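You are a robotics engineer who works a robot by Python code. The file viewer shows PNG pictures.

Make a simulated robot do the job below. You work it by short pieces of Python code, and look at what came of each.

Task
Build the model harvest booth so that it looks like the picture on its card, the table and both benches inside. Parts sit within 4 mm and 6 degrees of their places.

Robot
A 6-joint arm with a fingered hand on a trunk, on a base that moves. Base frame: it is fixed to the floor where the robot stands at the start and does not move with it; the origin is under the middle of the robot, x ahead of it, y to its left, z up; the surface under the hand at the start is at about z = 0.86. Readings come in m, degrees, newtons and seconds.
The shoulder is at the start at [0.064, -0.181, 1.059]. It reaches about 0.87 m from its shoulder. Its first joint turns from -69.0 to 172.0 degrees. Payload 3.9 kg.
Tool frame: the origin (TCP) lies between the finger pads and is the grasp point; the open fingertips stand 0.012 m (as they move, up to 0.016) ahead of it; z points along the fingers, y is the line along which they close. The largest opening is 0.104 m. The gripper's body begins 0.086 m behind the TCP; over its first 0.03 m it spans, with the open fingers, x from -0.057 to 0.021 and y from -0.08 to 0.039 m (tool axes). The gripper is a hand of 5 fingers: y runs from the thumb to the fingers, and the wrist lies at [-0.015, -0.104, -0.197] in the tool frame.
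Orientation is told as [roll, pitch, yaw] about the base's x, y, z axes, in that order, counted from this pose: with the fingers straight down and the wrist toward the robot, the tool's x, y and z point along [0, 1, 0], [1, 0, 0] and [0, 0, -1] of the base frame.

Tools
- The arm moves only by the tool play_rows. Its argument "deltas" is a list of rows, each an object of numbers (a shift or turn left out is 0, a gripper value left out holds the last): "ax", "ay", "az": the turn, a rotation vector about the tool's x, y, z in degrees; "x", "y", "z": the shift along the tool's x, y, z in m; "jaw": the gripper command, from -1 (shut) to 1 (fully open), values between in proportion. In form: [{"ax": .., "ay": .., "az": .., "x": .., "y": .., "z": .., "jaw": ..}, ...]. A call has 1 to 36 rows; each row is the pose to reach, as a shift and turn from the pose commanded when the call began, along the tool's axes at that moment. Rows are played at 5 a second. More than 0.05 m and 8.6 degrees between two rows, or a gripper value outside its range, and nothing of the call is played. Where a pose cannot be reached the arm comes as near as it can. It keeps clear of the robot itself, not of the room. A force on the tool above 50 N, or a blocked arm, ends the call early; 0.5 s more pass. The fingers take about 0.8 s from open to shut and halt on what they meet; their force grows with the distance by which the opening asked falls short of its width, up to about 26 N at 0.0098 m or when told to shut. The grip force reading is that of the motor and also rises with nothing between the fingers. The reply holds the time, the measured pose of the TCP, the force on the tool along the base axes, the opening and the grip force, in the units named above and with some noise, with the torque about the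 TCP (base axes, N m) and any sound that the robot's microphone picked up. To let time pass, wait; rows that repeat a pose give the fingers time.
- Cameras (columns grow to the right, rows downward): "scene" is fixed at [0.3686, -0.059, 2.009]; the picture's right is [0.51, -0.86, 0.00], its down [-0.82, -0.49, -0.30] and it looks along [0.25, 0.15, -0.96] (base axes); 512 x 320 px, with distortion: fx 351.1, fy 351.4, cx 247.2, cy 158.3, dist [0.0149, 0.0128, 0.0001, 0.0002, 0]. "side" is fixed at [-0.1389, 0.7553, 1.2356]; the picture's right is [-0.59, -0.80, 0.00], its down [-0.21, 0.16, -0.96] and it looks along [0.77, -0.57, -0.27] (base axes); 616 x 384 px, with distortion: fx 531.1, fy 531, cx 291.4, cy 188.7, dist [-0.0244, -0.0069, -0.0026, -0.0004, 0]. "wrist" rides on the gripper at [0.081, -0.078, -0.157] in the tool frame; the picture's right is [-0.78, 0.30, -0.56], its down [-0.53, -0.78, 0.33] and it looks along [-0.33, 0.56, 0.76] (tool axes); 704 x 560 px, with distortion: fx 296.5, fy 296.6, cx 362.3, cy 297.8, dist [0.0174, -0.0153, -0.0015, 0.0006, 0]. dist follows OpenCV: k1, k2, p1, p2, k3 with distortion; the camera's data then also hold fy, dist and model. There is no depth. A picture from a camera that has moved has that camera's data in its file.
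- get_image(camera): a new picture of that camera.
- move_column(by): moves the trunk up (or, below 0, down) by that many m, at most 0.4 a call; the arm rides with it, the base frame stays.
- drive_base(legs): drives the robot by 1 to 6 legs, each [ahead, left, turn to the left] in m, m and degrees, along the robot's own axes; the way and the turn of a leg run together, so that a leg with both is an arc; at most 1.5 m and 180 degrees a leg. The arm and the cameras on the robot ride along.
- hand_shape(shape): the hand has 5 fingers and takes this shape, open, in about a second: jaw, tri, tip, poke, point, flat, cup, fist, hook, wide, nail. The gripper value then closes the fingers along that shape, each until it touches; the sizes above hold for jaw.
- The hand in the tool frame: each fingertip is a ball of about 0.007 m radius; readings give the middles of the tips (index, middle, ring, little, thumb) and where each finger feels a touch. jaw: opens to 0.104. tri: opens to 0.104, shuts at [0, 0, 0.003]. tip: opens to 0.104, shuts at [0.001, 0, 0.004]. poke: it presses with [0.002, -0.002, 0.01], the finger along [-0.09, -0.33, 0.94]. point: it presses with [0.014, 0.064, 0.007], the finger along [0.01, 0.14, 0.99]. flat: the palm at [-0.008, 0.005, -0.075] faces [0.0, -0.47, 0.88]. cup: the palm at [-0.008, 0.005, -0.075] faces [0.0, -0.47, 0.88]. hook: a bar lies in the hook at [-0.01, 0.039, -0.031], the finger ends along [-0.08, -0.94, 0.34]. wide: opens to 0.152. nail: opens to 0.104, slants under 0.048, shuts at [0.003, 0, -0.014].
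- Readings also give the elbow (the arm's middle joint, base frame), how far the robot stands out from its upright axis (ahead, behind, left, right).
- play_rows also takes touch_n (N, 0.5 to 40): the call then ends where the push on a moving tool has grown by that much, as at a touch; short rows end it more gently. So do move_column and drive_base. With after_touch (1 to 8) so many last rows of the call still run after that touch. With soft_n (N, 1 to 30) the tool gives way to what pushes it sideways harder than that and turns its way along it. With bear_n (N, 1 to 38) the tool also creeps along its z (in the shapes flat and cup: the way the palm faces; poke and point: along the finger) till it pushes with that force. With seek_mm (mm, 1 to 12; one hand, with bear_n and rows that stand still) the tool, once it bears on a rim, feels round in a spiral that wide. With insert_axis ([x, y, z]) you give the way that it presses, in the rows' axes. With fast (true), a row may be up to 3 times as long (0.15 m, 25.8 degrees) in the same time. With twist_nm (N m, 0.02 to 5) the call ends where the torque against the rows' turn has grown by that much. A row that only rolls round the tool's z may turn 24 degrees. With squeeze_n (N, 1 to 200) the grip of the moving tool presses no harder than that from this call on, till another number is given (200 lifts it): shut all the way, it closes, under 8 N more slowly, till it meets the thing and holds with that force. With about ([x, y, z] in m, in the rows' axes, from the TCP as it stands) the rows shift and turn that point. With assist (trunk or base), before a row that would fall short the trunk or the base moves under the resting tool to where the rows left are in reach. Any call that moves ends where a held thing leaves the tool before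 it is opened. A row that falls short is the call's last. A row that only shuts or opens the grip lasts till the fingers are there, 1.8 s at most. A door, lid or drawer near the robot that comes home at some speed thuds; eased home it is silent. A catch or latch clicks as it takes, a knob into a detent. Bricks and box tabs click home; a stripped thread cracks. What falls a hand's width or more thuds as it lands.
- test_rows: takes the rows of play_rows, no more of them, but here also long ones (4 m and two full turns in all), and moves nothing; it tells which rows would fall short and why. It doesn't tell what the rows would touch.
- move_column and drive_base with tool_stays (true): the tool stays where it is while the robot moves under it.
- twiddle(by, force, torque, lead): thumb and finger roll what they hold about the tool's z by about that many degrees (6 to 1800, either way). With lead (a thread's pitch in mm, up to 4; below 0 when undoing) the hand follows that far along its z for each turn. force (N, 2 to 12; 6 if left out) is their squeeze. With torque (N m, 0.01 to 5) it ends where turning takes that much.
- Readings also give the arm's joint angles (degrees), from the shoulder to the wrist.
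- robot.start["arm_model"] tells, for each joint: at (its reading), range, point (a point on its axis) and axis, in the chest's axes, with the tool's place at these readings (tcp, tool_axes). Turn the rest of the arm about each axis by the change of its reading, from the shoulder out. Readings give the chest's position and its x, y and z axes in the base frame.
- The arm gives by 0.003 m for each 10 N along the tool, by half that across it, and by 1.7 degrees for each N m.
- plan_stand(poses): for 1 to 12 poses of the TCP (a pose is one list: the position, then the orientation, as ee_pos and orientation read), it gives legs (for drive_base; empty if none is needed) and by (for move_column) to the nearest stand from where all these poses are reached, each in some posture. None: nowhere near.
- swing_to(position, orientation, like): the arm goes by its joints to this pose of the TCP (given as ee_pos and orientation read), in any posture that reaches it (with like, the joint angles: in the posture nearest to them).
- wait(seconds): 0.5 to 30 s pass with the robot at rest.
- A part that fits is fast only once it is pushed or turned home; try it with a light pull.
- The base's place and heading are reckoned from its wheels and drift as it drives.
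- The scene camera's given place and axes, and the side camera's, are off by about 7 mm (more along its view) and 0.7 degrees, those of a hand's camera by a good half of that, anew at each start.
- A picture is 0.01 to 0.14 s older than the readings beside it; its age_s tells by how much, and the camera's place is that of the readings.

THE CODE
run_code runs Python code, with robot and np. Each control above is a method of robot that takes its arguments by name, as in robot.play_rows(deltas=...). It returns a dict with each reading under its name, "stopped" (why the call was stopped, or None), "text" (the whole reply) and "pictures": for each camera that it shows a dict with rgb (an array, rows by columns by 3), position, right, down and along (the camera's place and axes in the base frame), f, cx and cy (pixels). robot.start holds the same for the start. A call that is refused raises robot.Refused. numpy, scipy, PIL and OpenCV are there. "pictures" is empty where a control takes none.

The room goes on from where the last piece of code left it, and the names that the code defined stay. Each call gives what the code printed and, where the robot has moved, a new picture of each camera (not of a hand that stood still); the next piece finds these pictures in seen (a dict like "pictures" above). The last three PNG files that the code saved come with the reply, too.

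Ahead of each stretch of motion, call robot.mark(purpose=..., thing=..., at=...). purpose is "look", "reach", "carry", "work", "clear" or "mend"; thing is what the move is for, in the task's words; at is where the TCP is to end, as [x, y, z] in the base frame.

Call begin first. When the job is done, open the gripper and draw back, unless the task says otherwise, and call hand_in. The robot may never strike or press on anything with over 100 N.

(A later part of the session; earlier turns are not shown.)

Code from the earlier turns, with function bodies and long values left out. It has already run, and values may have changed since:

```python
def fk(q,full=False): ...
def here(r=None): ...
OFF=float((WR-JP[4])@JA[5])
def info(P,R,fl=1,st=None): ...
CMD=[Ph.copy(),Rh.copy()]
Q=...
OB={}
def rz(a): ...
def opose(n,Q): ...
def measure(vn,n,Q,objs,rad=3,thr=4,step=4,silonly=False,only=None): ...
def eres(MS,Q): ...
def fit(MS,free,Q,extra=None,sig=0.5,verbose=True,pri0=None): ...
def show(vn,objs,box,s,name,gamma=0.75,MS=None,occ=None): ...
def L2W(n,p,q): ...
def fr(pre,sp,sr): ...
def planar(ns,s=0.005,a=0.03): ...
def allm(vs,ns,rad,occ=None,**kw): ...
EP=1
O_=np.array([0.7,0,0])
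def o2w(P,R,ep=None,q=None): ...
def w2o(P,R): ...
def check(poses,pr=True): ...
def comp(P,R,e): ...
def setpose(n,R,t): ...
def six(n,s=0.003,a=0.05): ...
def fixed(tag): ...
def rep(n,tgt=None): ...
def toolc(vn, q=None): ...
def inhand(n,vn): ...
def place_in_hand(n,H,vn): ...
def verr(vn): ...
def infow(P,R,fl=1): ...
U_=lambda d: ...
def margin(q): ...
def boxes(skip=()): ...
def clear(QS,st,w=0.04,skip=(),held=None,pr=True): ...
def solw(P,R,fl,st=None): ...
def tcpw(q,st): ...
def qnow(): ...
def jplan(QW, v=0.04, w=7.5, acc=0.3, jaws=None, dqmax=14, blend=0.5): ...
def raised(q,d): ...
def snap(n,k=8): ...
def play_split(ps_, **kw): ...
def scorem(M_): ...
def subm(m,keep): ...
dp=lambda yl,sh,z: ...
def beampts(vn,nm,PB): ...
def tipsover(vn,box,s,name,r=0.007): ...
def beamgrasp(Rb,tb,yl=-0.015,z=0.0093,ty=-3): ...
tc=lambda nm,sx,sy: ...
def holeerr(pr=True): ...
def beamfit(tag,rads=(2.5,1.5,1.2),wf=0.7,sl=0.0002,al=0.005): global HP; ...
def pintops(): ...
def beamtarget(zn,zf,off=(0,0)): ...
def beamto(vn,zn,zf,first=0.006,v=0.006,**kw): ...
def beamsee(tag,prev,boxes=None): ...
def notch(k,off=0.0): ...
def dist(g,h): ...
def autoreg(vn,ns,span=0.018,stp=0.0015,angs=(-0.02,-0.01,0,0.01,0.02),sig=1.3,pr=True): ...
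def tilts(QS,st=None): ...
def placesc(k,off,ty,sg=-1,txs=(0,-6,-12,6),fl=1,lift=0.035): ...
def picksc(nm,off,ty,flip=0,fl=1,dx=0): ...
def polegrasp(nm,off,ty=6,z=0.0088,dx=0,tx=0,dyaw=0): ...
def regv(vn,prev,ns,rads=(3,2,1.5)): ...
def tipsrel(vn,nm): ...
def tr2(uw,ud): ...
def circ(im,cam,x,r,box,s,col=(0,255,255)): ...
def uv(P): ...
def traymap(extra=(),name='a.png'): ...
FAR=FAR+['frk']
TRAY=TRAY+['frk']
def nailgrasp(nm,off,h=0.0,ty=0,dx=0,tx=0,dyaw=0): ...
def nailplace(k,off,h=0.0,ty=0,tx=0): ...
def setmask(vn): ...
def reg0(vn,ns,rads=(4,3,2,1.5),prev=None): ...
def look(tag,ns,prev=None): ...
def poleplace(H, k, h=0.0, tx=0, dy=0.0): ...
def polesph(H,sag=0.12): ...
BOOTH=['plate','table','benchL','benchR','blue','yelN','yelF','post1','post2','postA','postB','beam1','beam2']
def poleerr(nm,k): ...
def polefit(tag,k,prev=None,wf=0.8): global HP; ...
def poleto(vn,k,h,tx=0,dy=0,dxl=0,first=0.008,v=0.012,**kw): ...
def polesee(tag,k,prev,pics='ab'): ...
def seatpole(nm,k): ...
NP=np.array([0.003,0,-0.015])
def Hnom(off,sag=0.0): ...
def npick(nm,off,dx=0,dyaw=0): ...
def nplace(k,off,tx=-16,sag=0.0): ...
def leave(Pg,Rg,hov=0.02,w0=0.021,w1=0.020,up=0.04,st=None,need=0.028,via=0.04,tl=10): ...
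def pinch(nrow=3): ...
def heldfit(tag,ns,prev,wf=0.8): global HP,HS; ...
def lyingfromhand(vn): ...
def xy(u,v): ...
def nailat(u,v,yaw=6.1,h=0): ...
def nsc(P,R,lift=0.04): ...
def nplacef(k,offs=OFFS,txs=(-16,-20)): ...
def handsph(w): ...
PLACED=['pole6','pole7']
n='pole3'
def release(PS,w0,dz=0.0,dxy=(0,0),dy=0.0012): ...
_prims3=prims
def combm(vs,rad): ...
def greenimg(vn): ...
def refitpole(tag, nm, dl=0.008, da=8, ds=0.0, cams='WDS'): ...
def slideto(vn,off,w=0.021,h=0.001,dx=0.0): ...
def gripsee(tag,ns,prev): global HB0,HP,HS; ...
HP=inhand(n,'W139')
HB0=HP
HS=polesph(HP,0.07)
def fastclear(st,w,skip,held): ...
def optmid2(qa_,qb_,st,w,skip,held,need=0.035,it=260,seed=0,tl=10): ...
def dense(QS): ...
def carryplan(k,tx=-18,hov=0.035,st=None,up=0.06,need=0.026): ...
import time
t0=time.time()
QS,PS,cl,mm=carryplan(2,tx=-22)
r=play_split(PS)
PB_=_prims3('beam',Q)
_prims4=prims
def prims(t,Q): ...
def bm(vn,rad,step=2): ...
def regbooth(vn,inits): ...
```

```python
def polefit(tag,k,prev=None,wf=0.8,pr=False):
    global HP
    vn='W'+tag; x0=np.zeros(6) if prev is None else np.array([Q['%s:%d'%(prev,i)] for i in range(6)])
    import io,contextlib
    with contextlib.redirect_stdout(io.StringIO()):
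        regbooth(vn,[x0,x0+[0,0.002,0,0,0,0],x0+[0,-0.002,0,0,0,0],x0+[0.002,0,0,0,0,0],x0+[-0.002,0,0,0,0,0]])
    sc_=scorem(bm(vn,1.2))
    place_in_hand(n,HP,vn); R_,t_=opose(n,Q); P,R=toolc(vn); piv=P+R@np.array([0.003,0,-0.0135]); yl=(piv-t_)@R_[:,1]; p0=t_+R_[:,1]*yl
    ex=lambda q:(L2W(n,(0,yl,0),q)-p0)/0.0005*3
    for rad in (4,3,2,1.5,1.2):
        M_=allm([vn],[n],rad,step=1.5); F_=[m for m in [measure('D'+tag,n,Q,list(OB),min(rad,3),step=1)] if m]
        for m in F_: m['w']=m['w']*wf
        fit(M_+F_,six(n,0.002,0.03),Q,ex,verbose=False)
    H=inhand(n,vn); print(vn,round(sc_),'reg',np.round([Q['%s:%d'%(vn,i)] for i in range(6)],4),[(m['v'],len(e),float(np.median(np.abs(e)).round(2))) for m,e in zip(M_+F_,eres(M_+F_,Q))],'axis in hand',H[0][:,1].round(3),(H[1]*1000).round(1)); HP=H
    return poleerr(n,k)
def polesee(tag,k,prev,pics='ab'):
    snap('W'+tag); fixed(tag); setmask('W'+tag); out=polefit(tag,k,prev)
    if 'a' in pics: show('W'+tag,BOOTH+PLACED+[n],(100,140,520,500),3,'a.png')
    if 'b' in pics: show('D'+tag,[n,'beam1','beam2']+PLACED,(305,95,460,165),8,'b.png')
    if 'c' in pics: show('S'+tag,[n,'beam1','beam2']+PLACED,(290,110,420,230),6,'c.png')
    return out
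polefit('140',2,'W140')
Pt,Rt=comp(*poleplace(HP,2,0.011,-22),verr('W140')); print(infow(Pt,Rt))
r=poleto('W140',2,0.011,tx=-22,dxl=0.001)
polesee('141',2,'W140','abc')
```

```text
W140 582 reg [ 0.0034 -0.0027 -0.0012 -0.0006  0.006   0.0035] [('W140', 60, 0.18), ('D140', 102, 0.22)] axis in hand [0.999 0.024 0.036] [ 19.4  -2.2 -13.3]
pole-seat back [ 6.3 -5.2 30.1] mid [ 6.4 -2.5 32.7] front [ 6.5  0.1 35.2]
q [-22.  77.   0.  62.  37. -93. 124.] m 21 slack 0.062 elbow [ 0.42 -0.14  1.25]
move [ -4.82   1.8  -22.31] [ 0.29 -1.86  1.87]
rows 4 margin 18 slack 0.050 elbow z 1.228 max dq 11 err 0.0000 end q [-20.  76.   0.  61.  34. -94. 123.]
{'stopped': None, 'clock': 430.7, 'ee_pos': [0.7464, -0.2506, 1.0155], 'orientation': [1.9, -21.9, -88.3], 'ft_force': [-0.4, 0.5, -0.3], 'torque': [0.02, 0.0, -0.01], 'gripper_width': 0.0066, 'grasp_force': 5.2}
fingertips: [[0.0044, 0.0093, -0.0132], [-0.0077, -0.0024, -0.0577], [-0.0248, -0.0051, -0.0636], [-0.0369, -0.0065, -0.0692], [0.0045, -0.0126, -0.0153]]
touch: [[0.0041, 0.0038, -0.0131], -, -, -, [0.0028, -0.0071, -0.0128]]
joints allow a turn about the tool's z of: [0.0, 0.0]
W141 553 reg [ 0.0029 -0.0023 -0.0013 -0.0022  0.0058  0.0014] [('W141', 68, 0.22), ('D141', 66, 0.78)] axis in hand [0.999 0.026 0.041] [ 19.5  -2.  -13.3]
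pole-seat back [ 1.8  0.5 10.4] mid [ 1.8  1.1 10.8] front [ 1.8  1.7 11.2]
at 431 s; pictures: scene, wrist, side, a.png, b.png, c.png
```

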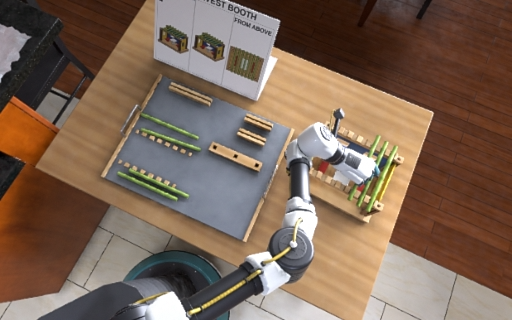

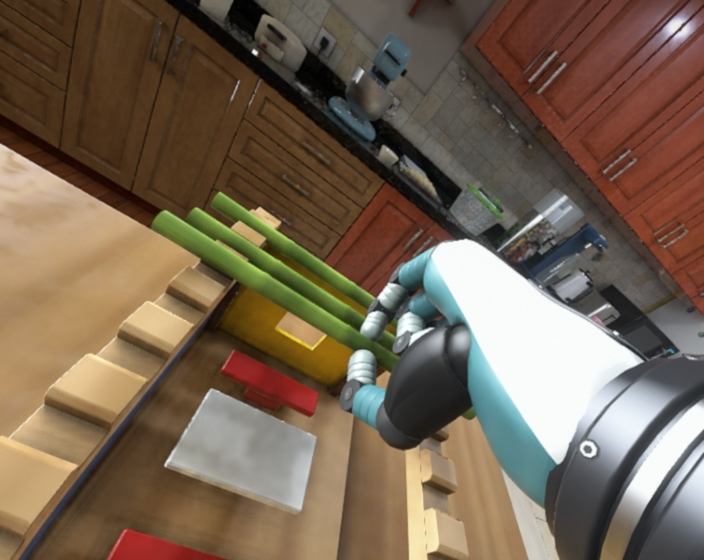

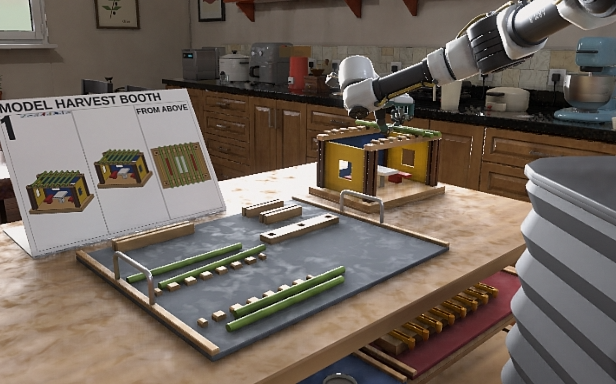

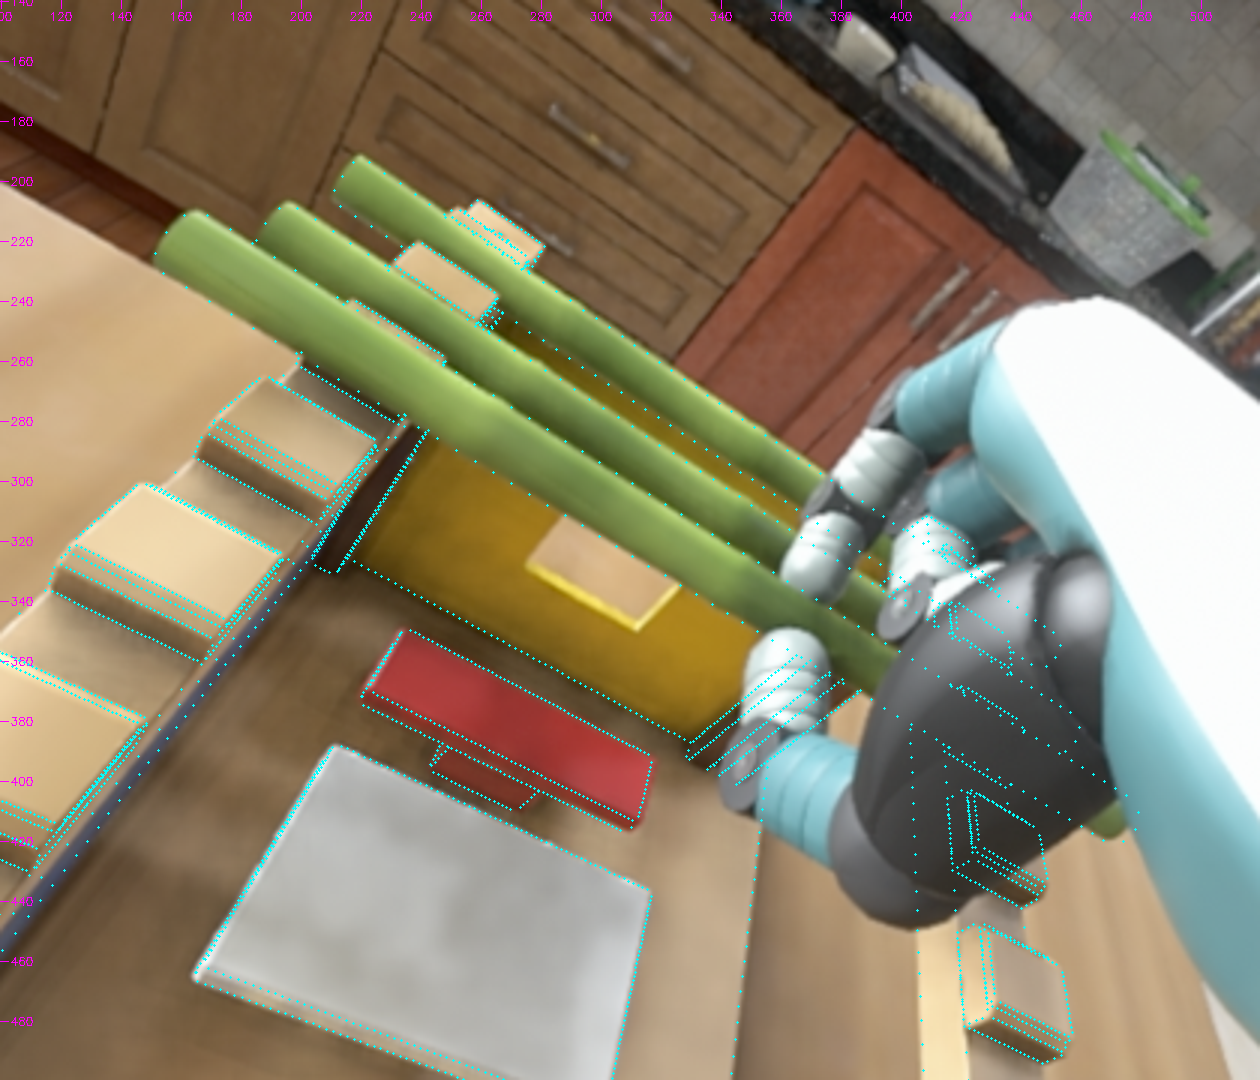

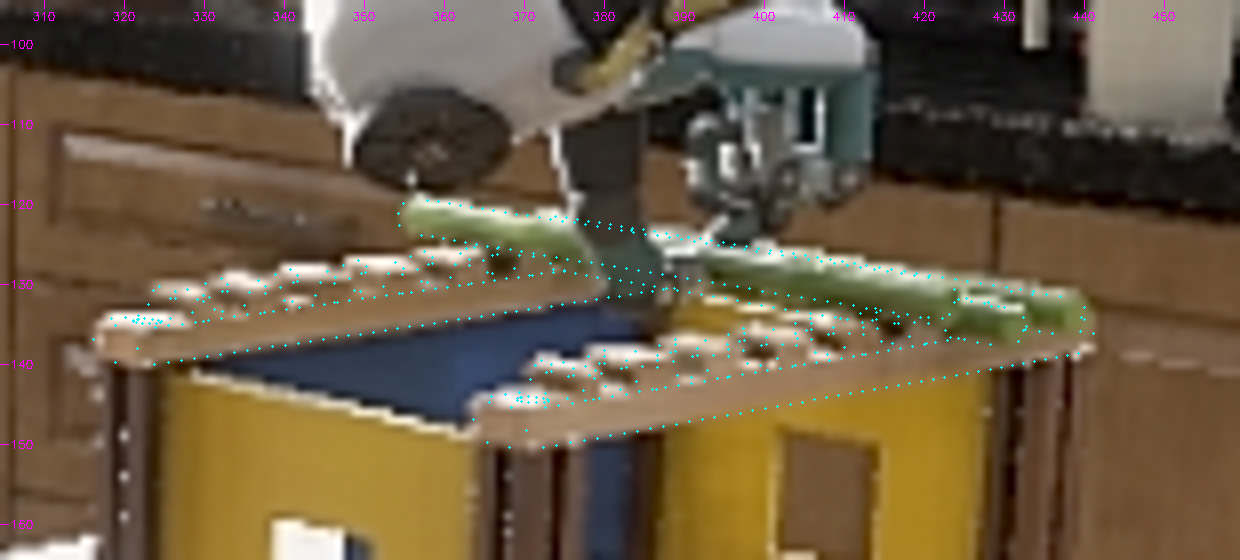

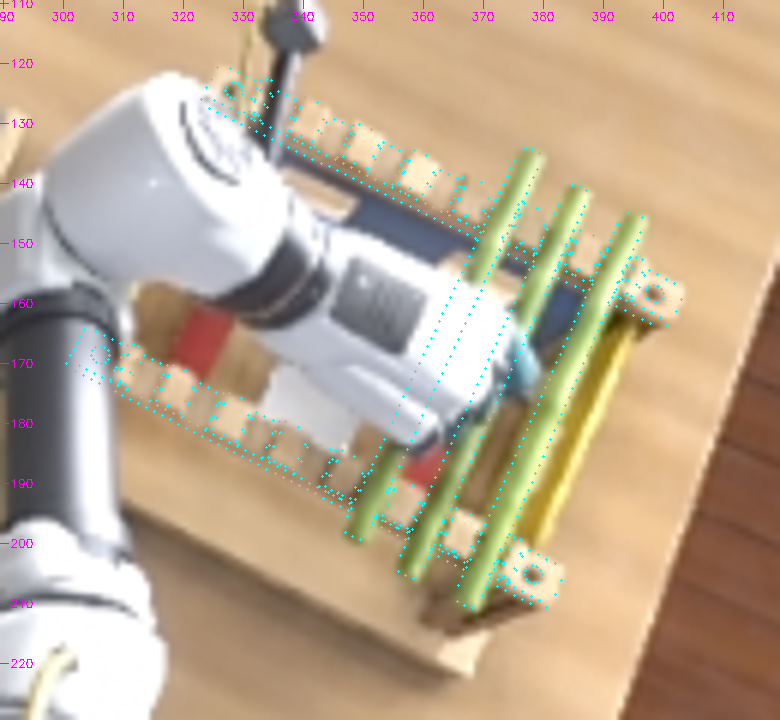

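```python
Pt,Rt=comp(*poleplace(HP,2,0.0015,-22),verr('W141')); print(infow(Pt,Rt), clear([solw(Pt,Rt,1)],here(),0.008,skip=(n,),pr=False))
r=poleto('W141',2,0.0015,tx=-22,first=0.007,v=0.004,touch_n=2)
polesee('142',2,'W141','ab')
```

```text
q [-19.  75.   0.  61.  33. -93. 123.] m 22 slack 0.059 elbow [ 0.41 -0.14  1.23] {'thumb': (0.028, 'pole7', 0), 'fing': (0.005, 'pole7', 0), 'mid': (0.017, 'pole7', 0), 'ring': (0.019, 'pole7', 0), 'palm': (0.042, 'beam2', 0), 'cam': (0.086, 'beam1', 0), 'elbow': (0.269, 'beam2', 0), 'forearm': (0.053, 'beam2', 0), 'wrist': (0.046, 'beam2', 0)}
move [-1.61 -1.32 -9.4 ] [-0.01 -0.28  0.41]
rows 5 margin 22 slack 0.059 elbow z 1.232 max dq 3 err 0.0000 end q [-19.  75.   0.  61.  33. -93. 123.]
{'stopped': None, 'clock': 431.9, 'ee_pos': [0.7466, -0.2494, 1.0077], 'orientation': [2.4, -21.6, -87.9], 'ft_force': [1.2, -0.1, 0.8], 'torque': [-0.01, -0.02, -0.04], 'gripper_width': 0.0066, 'grasp_force': 4.9}
fingertips: [[0.0044, 0.0093, -0.0132], [-0.0077, -0.0024, -0.0577], [-0.0248, -0.0051, -0.0636], [-0.0369, -0.0065, -0.0692], [0.0025, -0.0132, -0.0146]]
touch: [[0.0038, 0.0042, -0.0133], -, -, -, [0.0014, -0.0075, -0.0133]]
joints allow a turn about the tool's z of: [0.0, 0.0]
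W142 552 reg [ 0.0026 -0.002  -0.0006 -0.0031  0.0067  0.0026] [('W142', 66, 0.24), ('D142', 75, 0.35)] axis in hand [0.998 0.025 0.062] [ 19.5  -1.9 -12.9]
pole-seat back [-0.3 -0.   0.4] mid [-0.3  0.5  1.7] front [-0.3  1.   3.1]
at 432 s; pictures: scene, wrist, side, a.png, b.png
```

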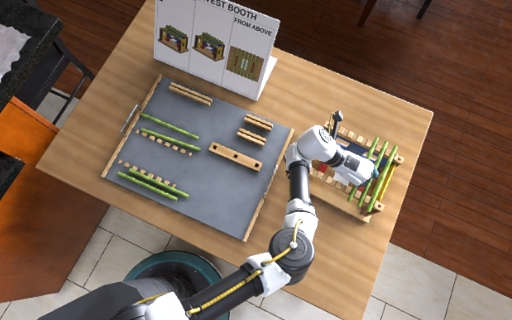

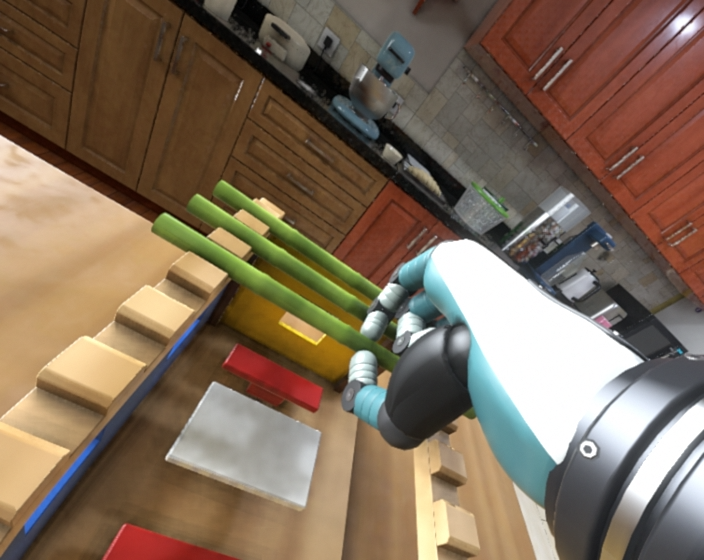

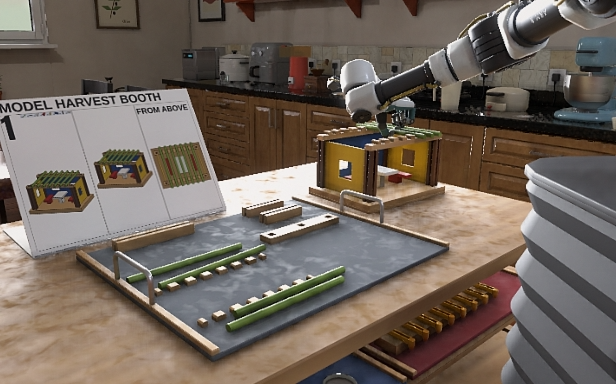

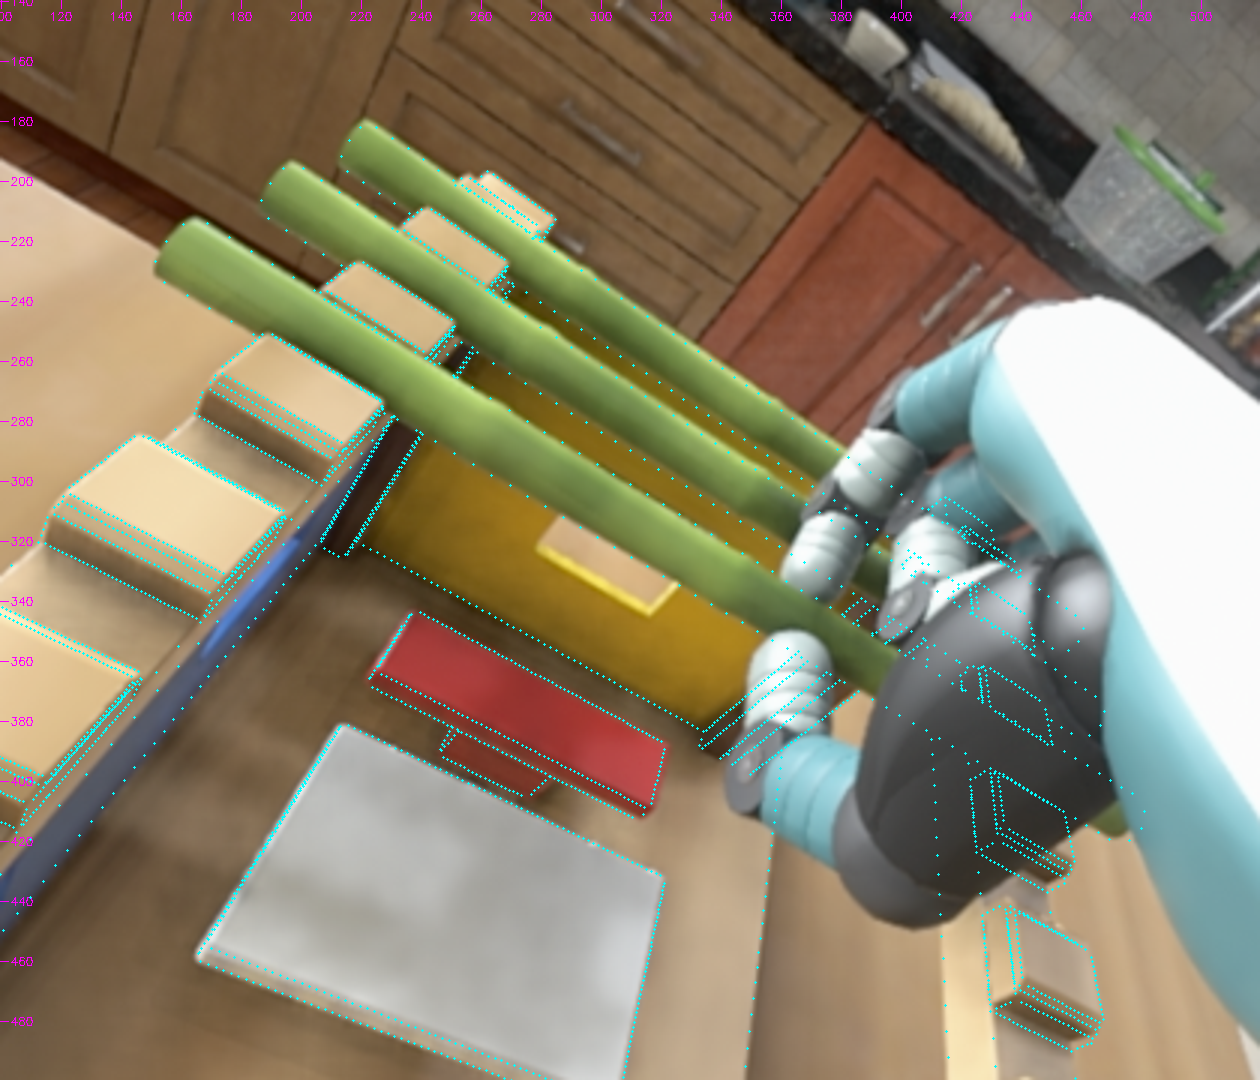

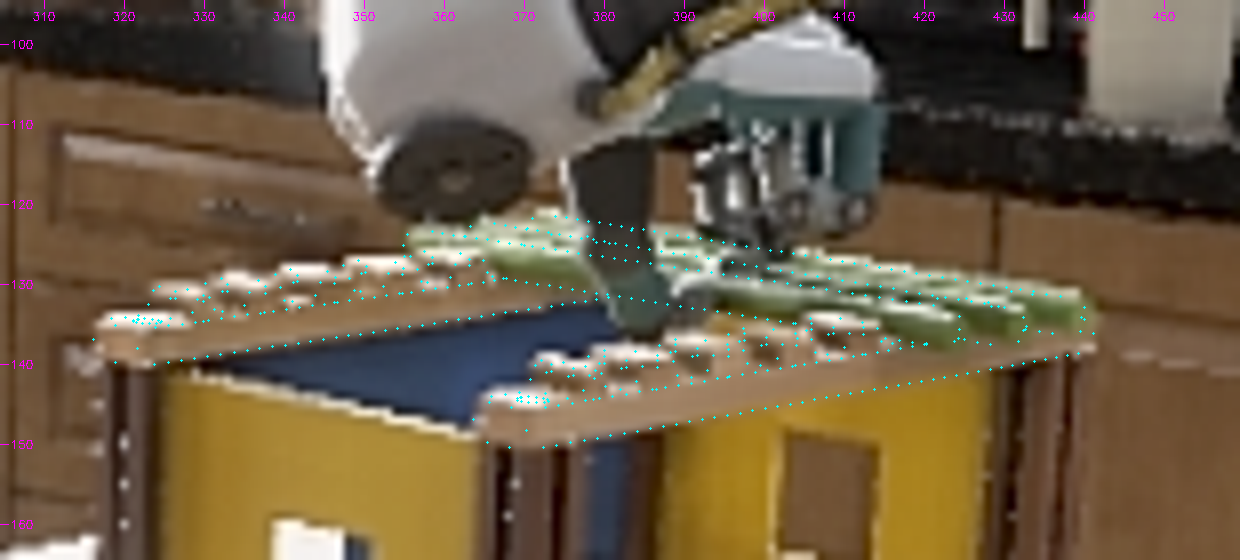

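```python
import inspect
for nm in ['pole1','pole2','pole3','pole4','pole5','pole6','pole7','combA','combB','frk','rackB','rackYN','rackYF']:
    try:
        R_,t_=opose(nm,Q); print(nm,t_.round(4),uv(t_)[:2].round(4),np.degrees(np.arctan2(-R_[0,1],R_[1,1])).round(1))
    except Exception as e: print(nm,e)
print(Q['zt'],np.degrees(Q['plate.a']),notch(3),NP)
```

```text
pole1 [0.4141 0.3457 0.8736] [0.4485 0.2997] 5.9
pole2 [0.4416 0.3193 0.8736] [0.473  0.2705] 6.0
pole3 [ 0.7718 -0.2233  1.0182] [ 0.7437 -0.3041] -88.5
pole4 [0.5889 0.3717 0.8736] [0.6251 0.307 ] 10.2
pole5 [0.6292 0.4014 0.8736] [0.6683 0.3323] 6.1
pole6 [ 0.7741 -0.2838  1.0164] [ 0.7395 -0.3644] -88.1
pole7 [ 0.7731 -0.2538  1.0164] [ 0.7418 -0.3345] -88.1
combA [0.5677 0.3879 0.8678] [0.6057 0.3254] 6.1
combB [0.4483 0.3753 0.8678] [0.4856 0.3255] 6.0
frk [0.6492 0.1448 0.8678] [0.661  0.0749] 6.2
rackB [0.7661 0.4017 0.8678] [0.8045 0.318 ] 6.1
rackYN [0.7358 0.1325 0.8678] [0.7457 0.0536] 6.3
rackYF [0.7951 0.139  0.8678] [0.8054 0.0538] 6.1
0.8678304523721476 1.866048936261491 [ 0.7711 -0.1938  1.0164] [ 0.003  0.    -0.015]
at 432 s; pictures: none, as the robot has not moved
```

```python
seatpole('pole3',2); PLACED.append('pole3'); TRAY.remove('pole3'); FAR.remove('pole3')
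nm,BR,BT,BH=boxes(())
for a,h in zip(nm,BH):
    if a in('pole4','combA','frk'): print(a,h)
for off in (-0.098,-0.101,-0.104):
    Pg,Rg=nailgrasp('pole4',off)
    q=solw(Pg,Rg,1)
    print(off,uv(Pg)[:2].round(4),infow(Pg,Rg),{k:v[:2] for k,v in clear([q],here(),0.020,skip=('tray','tabletop','pole4'),pr=False).items() if v[0]<0.03})
Pg,Rg=nailgrasp('pole4',-0.101)
traymap([(Pg+Rg@np.array(x),r) for _,x,r in handsph(0.02) if (Pg+Rg@np.array(x))[2]-r<Q['zt']+0.016])
```

```text
pole4 [0.0058 0.1095 0.0058]
combA [0.006  0.0085 0.003 ]
combA [0.006  0.0085 0.003 ]
combA [0.006  0.0085 0.003 ]
combA [0.006  0.0085 0.003 ]
combA [0.006  0.0085 0.003 ]
combA [0.006  0.0085 0.003 ]
combA [0.006  0.0035 0.003 ]
combA [0.006  0.0035 0.003 ]
combA [0.006  0.0065 0.001 ]
combA [0.006  0.0065 0.001 ]
combA [0.006  0.0065 0.001 ]
combA [0.006  0.0065 0.001 ]
combA [0.006  0.0065 0.001 ]
combA [0.006  0.0065 0.001 ]
frk [0.016  0.0927 0.0064]
-0.098 [0.6323 0.2063] q [  4.  23.   0.  92.  -5. -71.  50.] m 24 slack 0.154 elbow [0.29 0.01 1.02] {'thumb': (0.008, 'combA'), 'fing': (0.004, 'pole5'), 'mid': (0.021, 'pole5'), 'ring': (0.01, 'frk')}
-0.101 [0.6325 0.2033] q [  4.  24.   0.  93.  -4. -71.  50.] m 25 slack 0.155 elbow [0.29 0.01 1.02] {'thumb': (0.011, 'combA'), 'fing': (0.007, 'pole5'), 'mid': (0.019, 'frk'), 'ring': (0.008, 'frk')}
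-0.104 [0.6327 0.2003] q [  3.  24.   0.  93.  -4. -71.  51.] m 25 slack 0.156 elbow [0.29 0.   1.02] {'thumb': (0.014, 'combA'), 'fing': (0.01, 'pole5'), 'mid': (0.016, 'frk'), 'ring': (0.007, 'frk')}
at 432 s; pictures: a.png
```

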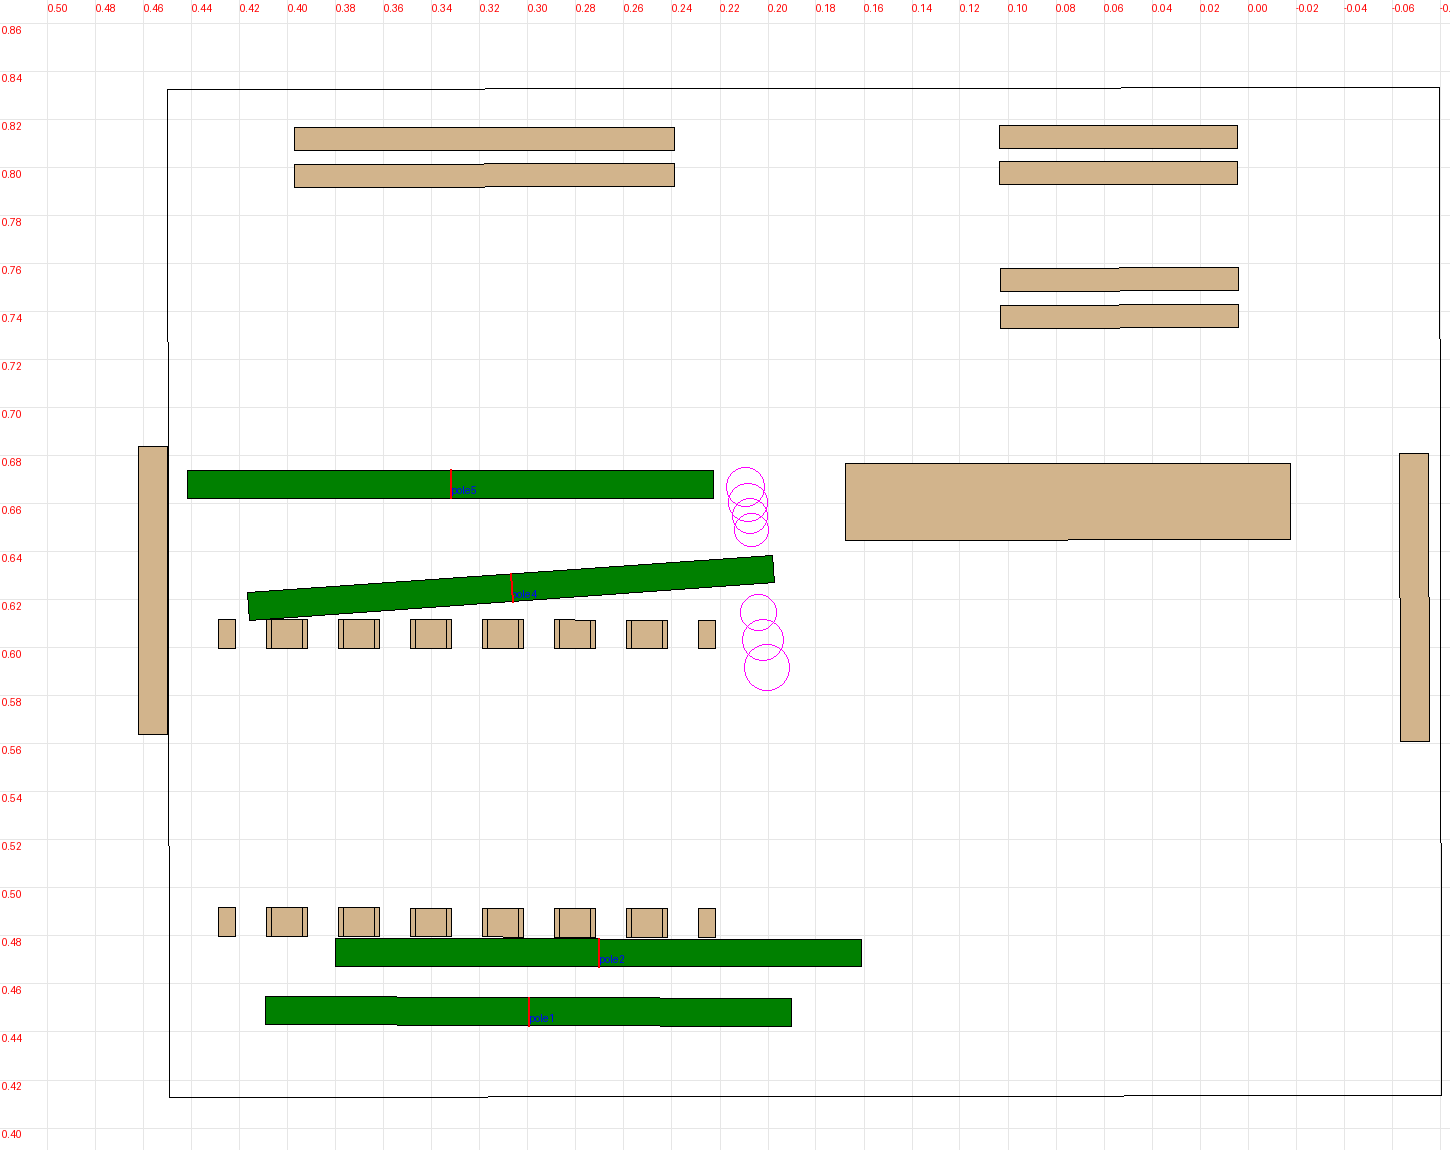

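```python
q0=qnow(); print(q0.round(1))
for d in ([0,0,0.02],[0,0,0.03],[0,0,0.04],[0.005,0,0.03],[0.01,0,0.04],[0,0.01,0.04]): print(d,raised(q0,np.array(d)).round(1))
Pg,Rg=nailgrasp('pole4',-0.101)
QS,PS,cl,mm=leave(Pg,Rg,hov=0.024,w0=0.0195,up=0.035)
print(np.array(QS).round(0))
```

```text
[-19.   74.7   0.   60.5  32.5 -92.8 123.2]
[0, 0, 0.02] [-43.7  91.3   0.   66.6  58.4 -85.1 135.3]
[0, 0, 0.03] [-16.6  75.1   0.   64.3  33.1 -99.5 122.7]
[0, 0, 0.04] [ -16.    75.6    0.    65.3   33.6 -101.4  122.6]
[0.005, 0, 0.03] [-26.5  81.7   0.   64.3  42.8 -93.1 127. ]
[0.01, 0, 0.04] [-16.6  77.6   0.   60.4  34.1 -96.  120.1]
[0, 0.01, 0.04] [ -15.6   75.6    0.    66.4   33.4 -102.2  123.1]
  mid [ 0.56   0.026  8.158  5.234 21.697]
  clear {'thumb': (0.02, 'yelN', 0), 'fing': (0.035, 'yelN', 1)}
rows 19 margin 12 slack 0.063 elbow z 1.027 max dq 6 err 0.0000 end q [  4.  25.   0.  97.  -2. -75.  50.]
[22. 21. 20. 19. 17. 15. 12.  8.  6.  4.  5.  7.  8.  7.  6.  3.  1.  0.  0.]
[[ -18.   75.    0.   62.   33.  -96.  123.]
 [ -16.   75.    0.   66.   32.  -99.  122.]
 [ -14.   74.    0.   70.   30. -101.  118.]
 [ -12.   73.    0.   75.   27. -101.  114.]
 [  -9.   71.    0.   79.   24. -101.  110.]
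 [  -6.   68.    0.   84.   22. -102.  105.]
 [  -3.   63.    0.   87.   19. -103.  101.]
 [   0.   59.    0.   90.   17. -103.   96.]
 [   3.   54.    0.   92.   14. -103.   92.]
 [   6.   49.    0.   93.   13. -103.   88.]
 [   8.   44.    0.   95.   11. -102.   83.]
 [   9.   39.    0.   96.    9. -101.   78.]
 [  10.   35.    0.   97.    7.  -98.   72.]
 [   9.   32.    0.   98.    5.  -95.   67.]
 [   8.   30.    0.   99.    4.  -91.   61.]
 [   7.   29.    0.  101.    2.  -87.   56.]
 [   5.   28.    0.  101.    0.  -83.   51.]
 [   4.   26.    0.   98.   -2.  -78.   50.]
 [   4.   25.    0.   97.   -2.  -75.   50.]]
at 432 s; pictures: none, as the robot has not moved
```

```python
robot.mark(purpose='clear',thing='green pole in third notch',at=list(map(float,w2o(Pg+U_(0.024),Rg)[0])))
r=release(PS,0.0195,dz=0.001)
n='pole4'
look('143',[x for x in TRAY if x!=n],None); refitpole('143',n,dl=0.005,da=4,ds=0.004); tipsrel('W143',n)
show('W143',TRAY,(100,120,560,500),3,'a.png')
show('D143',['beam1','beam2']+PLACED,(305,95,460,165),8,'b.png')
show('S143',['beam1','beam2']+PLACED,(290,110,420,230),6,'c.png')
```

```text
None 0.0219 [[0.0009, 0.0253, -0.0079], None, None, None, None] [0.6, -0.2, 0.5]
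{'stopped': None, 'clock': 438.4, 'ee_pos': [0.6126, 0.2519, 0.8841], 'orientation': [0.0, -0.1, 9.1], 'ft_force': [0.3, 0.0, 0.1], 'torque': [-0.01, 0.01, 0.0], 'gripper_width': 0.0195, 'grasp_force': 0.0}
fingertips: [[0.0018, 0.0172, -0.0122], [-0.0076, -0.0037, -0.0463], [-0.0255, -0.0067, -0.0559], [-0.0359, -0.0075, -0.0622], [0.0032, -0.0179, -0.0151]]
joints allow a turn about the tool's z of: [100.0, -150.0]
W143 reg [ 0.0007 -0.0005  0.0001 -0.     -0.0016  0.0007] 1086 0.26
pole4 [0.5889 0.3682 0.8736] [0.   0.   9.05]
   uv [0.6247 0.3035]
[[20.6, -97.6, 28.8], [-0.2, -107.4, 62.8], [-14.6, -97.0, 31.6]]
at 438 s; pictures: scene, wrist, side, a.png, b.png, c.png
```

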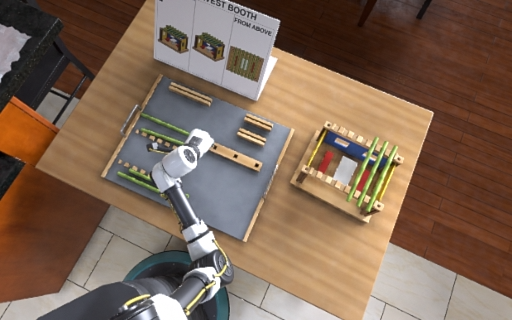

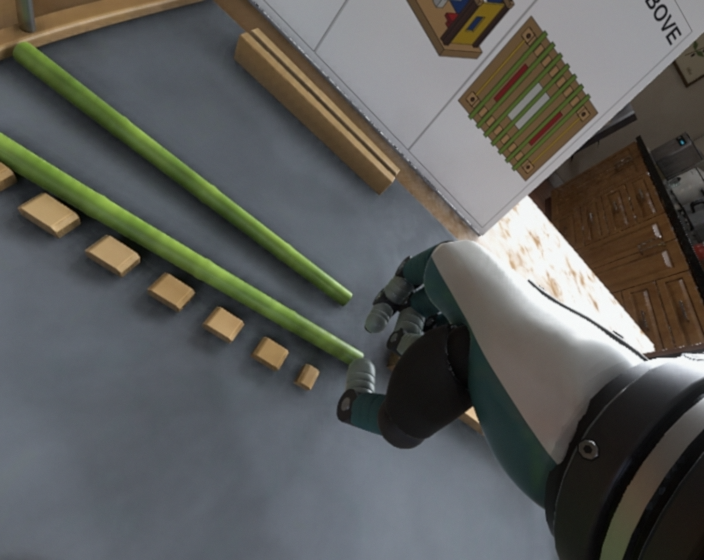

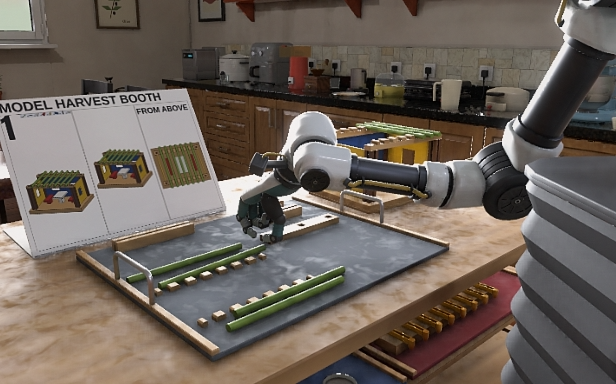

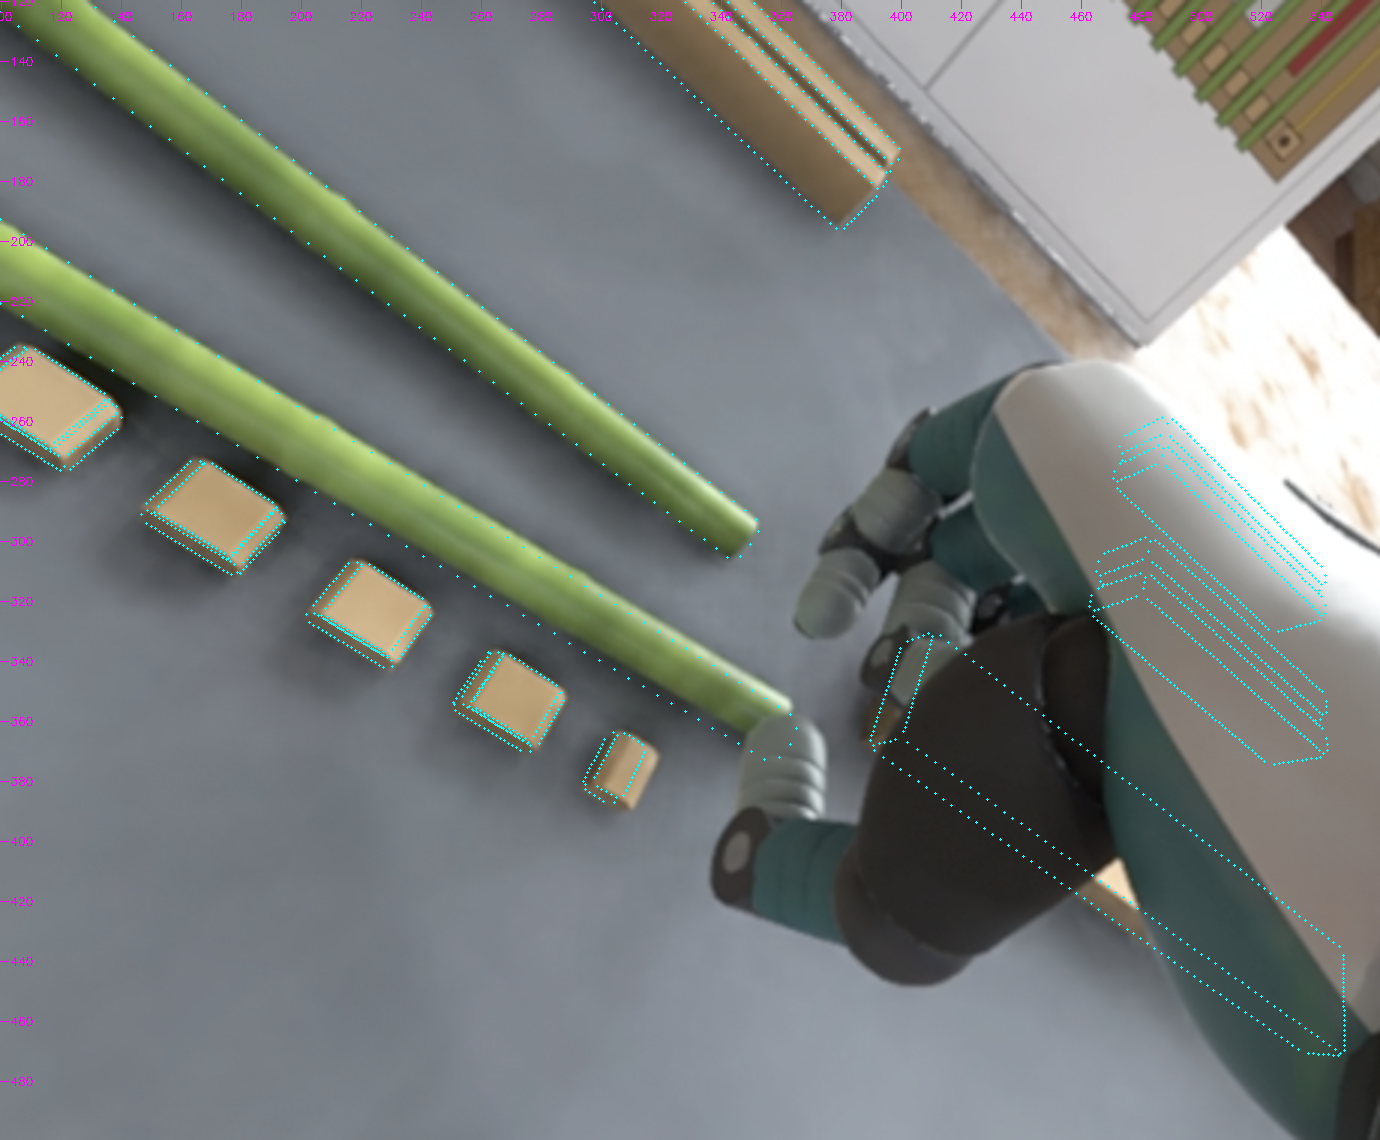

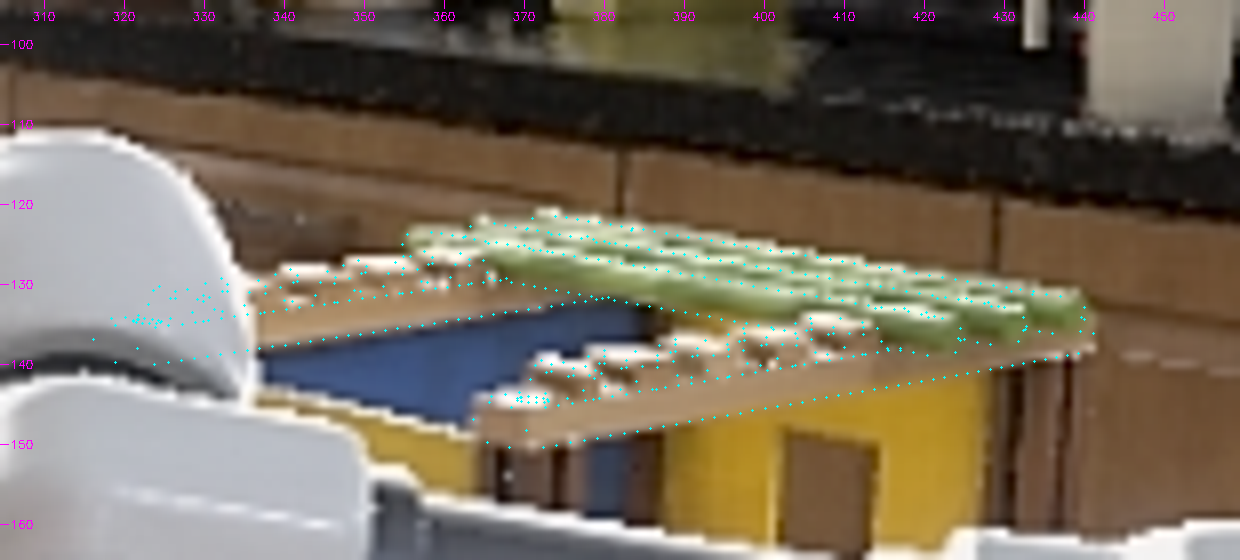

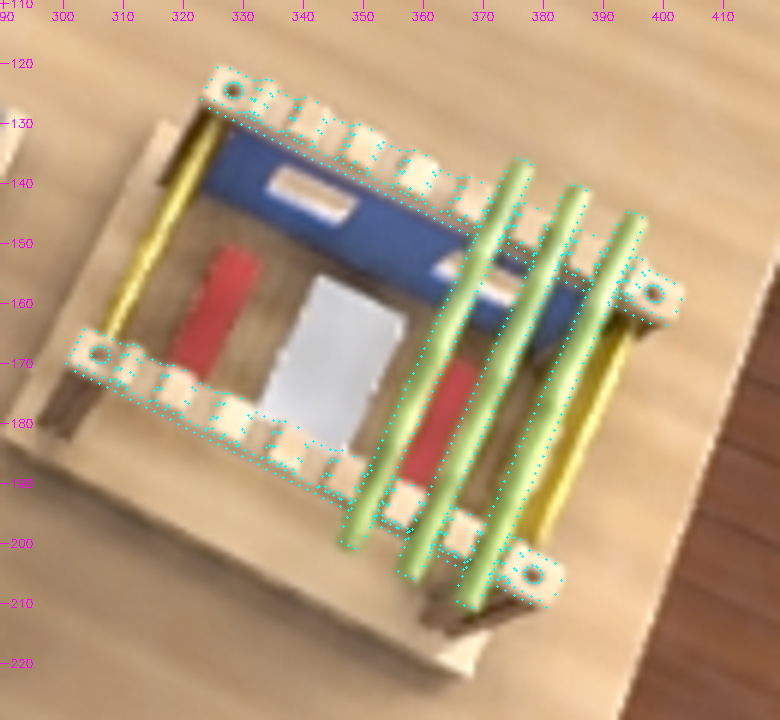

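```python
setpose('pole4',rz(np.radians(10.3)),np.array([0.5889,0.3700,Q['zt']+0.00578]))
for rad in (3,2,1.5,1.2):
    M_=allm(['W143'],['pole4'],rad,step=1.0); F_=allm(['D143','S143'],['pole4'],1.2,step=1.5)
    for m in F_: m['w']=m['w']*0.3
    fit(M_+F_,planar(['pole4'],0.003,0.03),Q,verbose=False); rep('pole4')
print([(m['v'],len(e),float(np.median(np.abs(e)).round(2))) for m,e in zip(M_+F_,eres(M_+F_,Q))])
show('W143',TRAY,(260,270,420,410),8,'a.png'); show('W143',TRAY,(0,20,200,300),5,'b.png'); show('D143',TRAY,(110,220,290,310),8,'c.png')
```

```text
pole4 [0.5896 0.369  0.8736] [ 0.    0.   10.25]
pole4 [0.5896 0.3685 0.8736] [ 0.    0.   10.24]
pole4 [0.5897 0.3684 0.8736] [ 0.    0.   10.24]
pole4 [0.5897 0.3684 0.8736] [ 0.    0.   10.24]
[('W143', 112, 0.16), ('D143', 87, 0.12), ('S143', 60, 0.17)]
at 438 s; pictures: a.png, b.png, c.png
```

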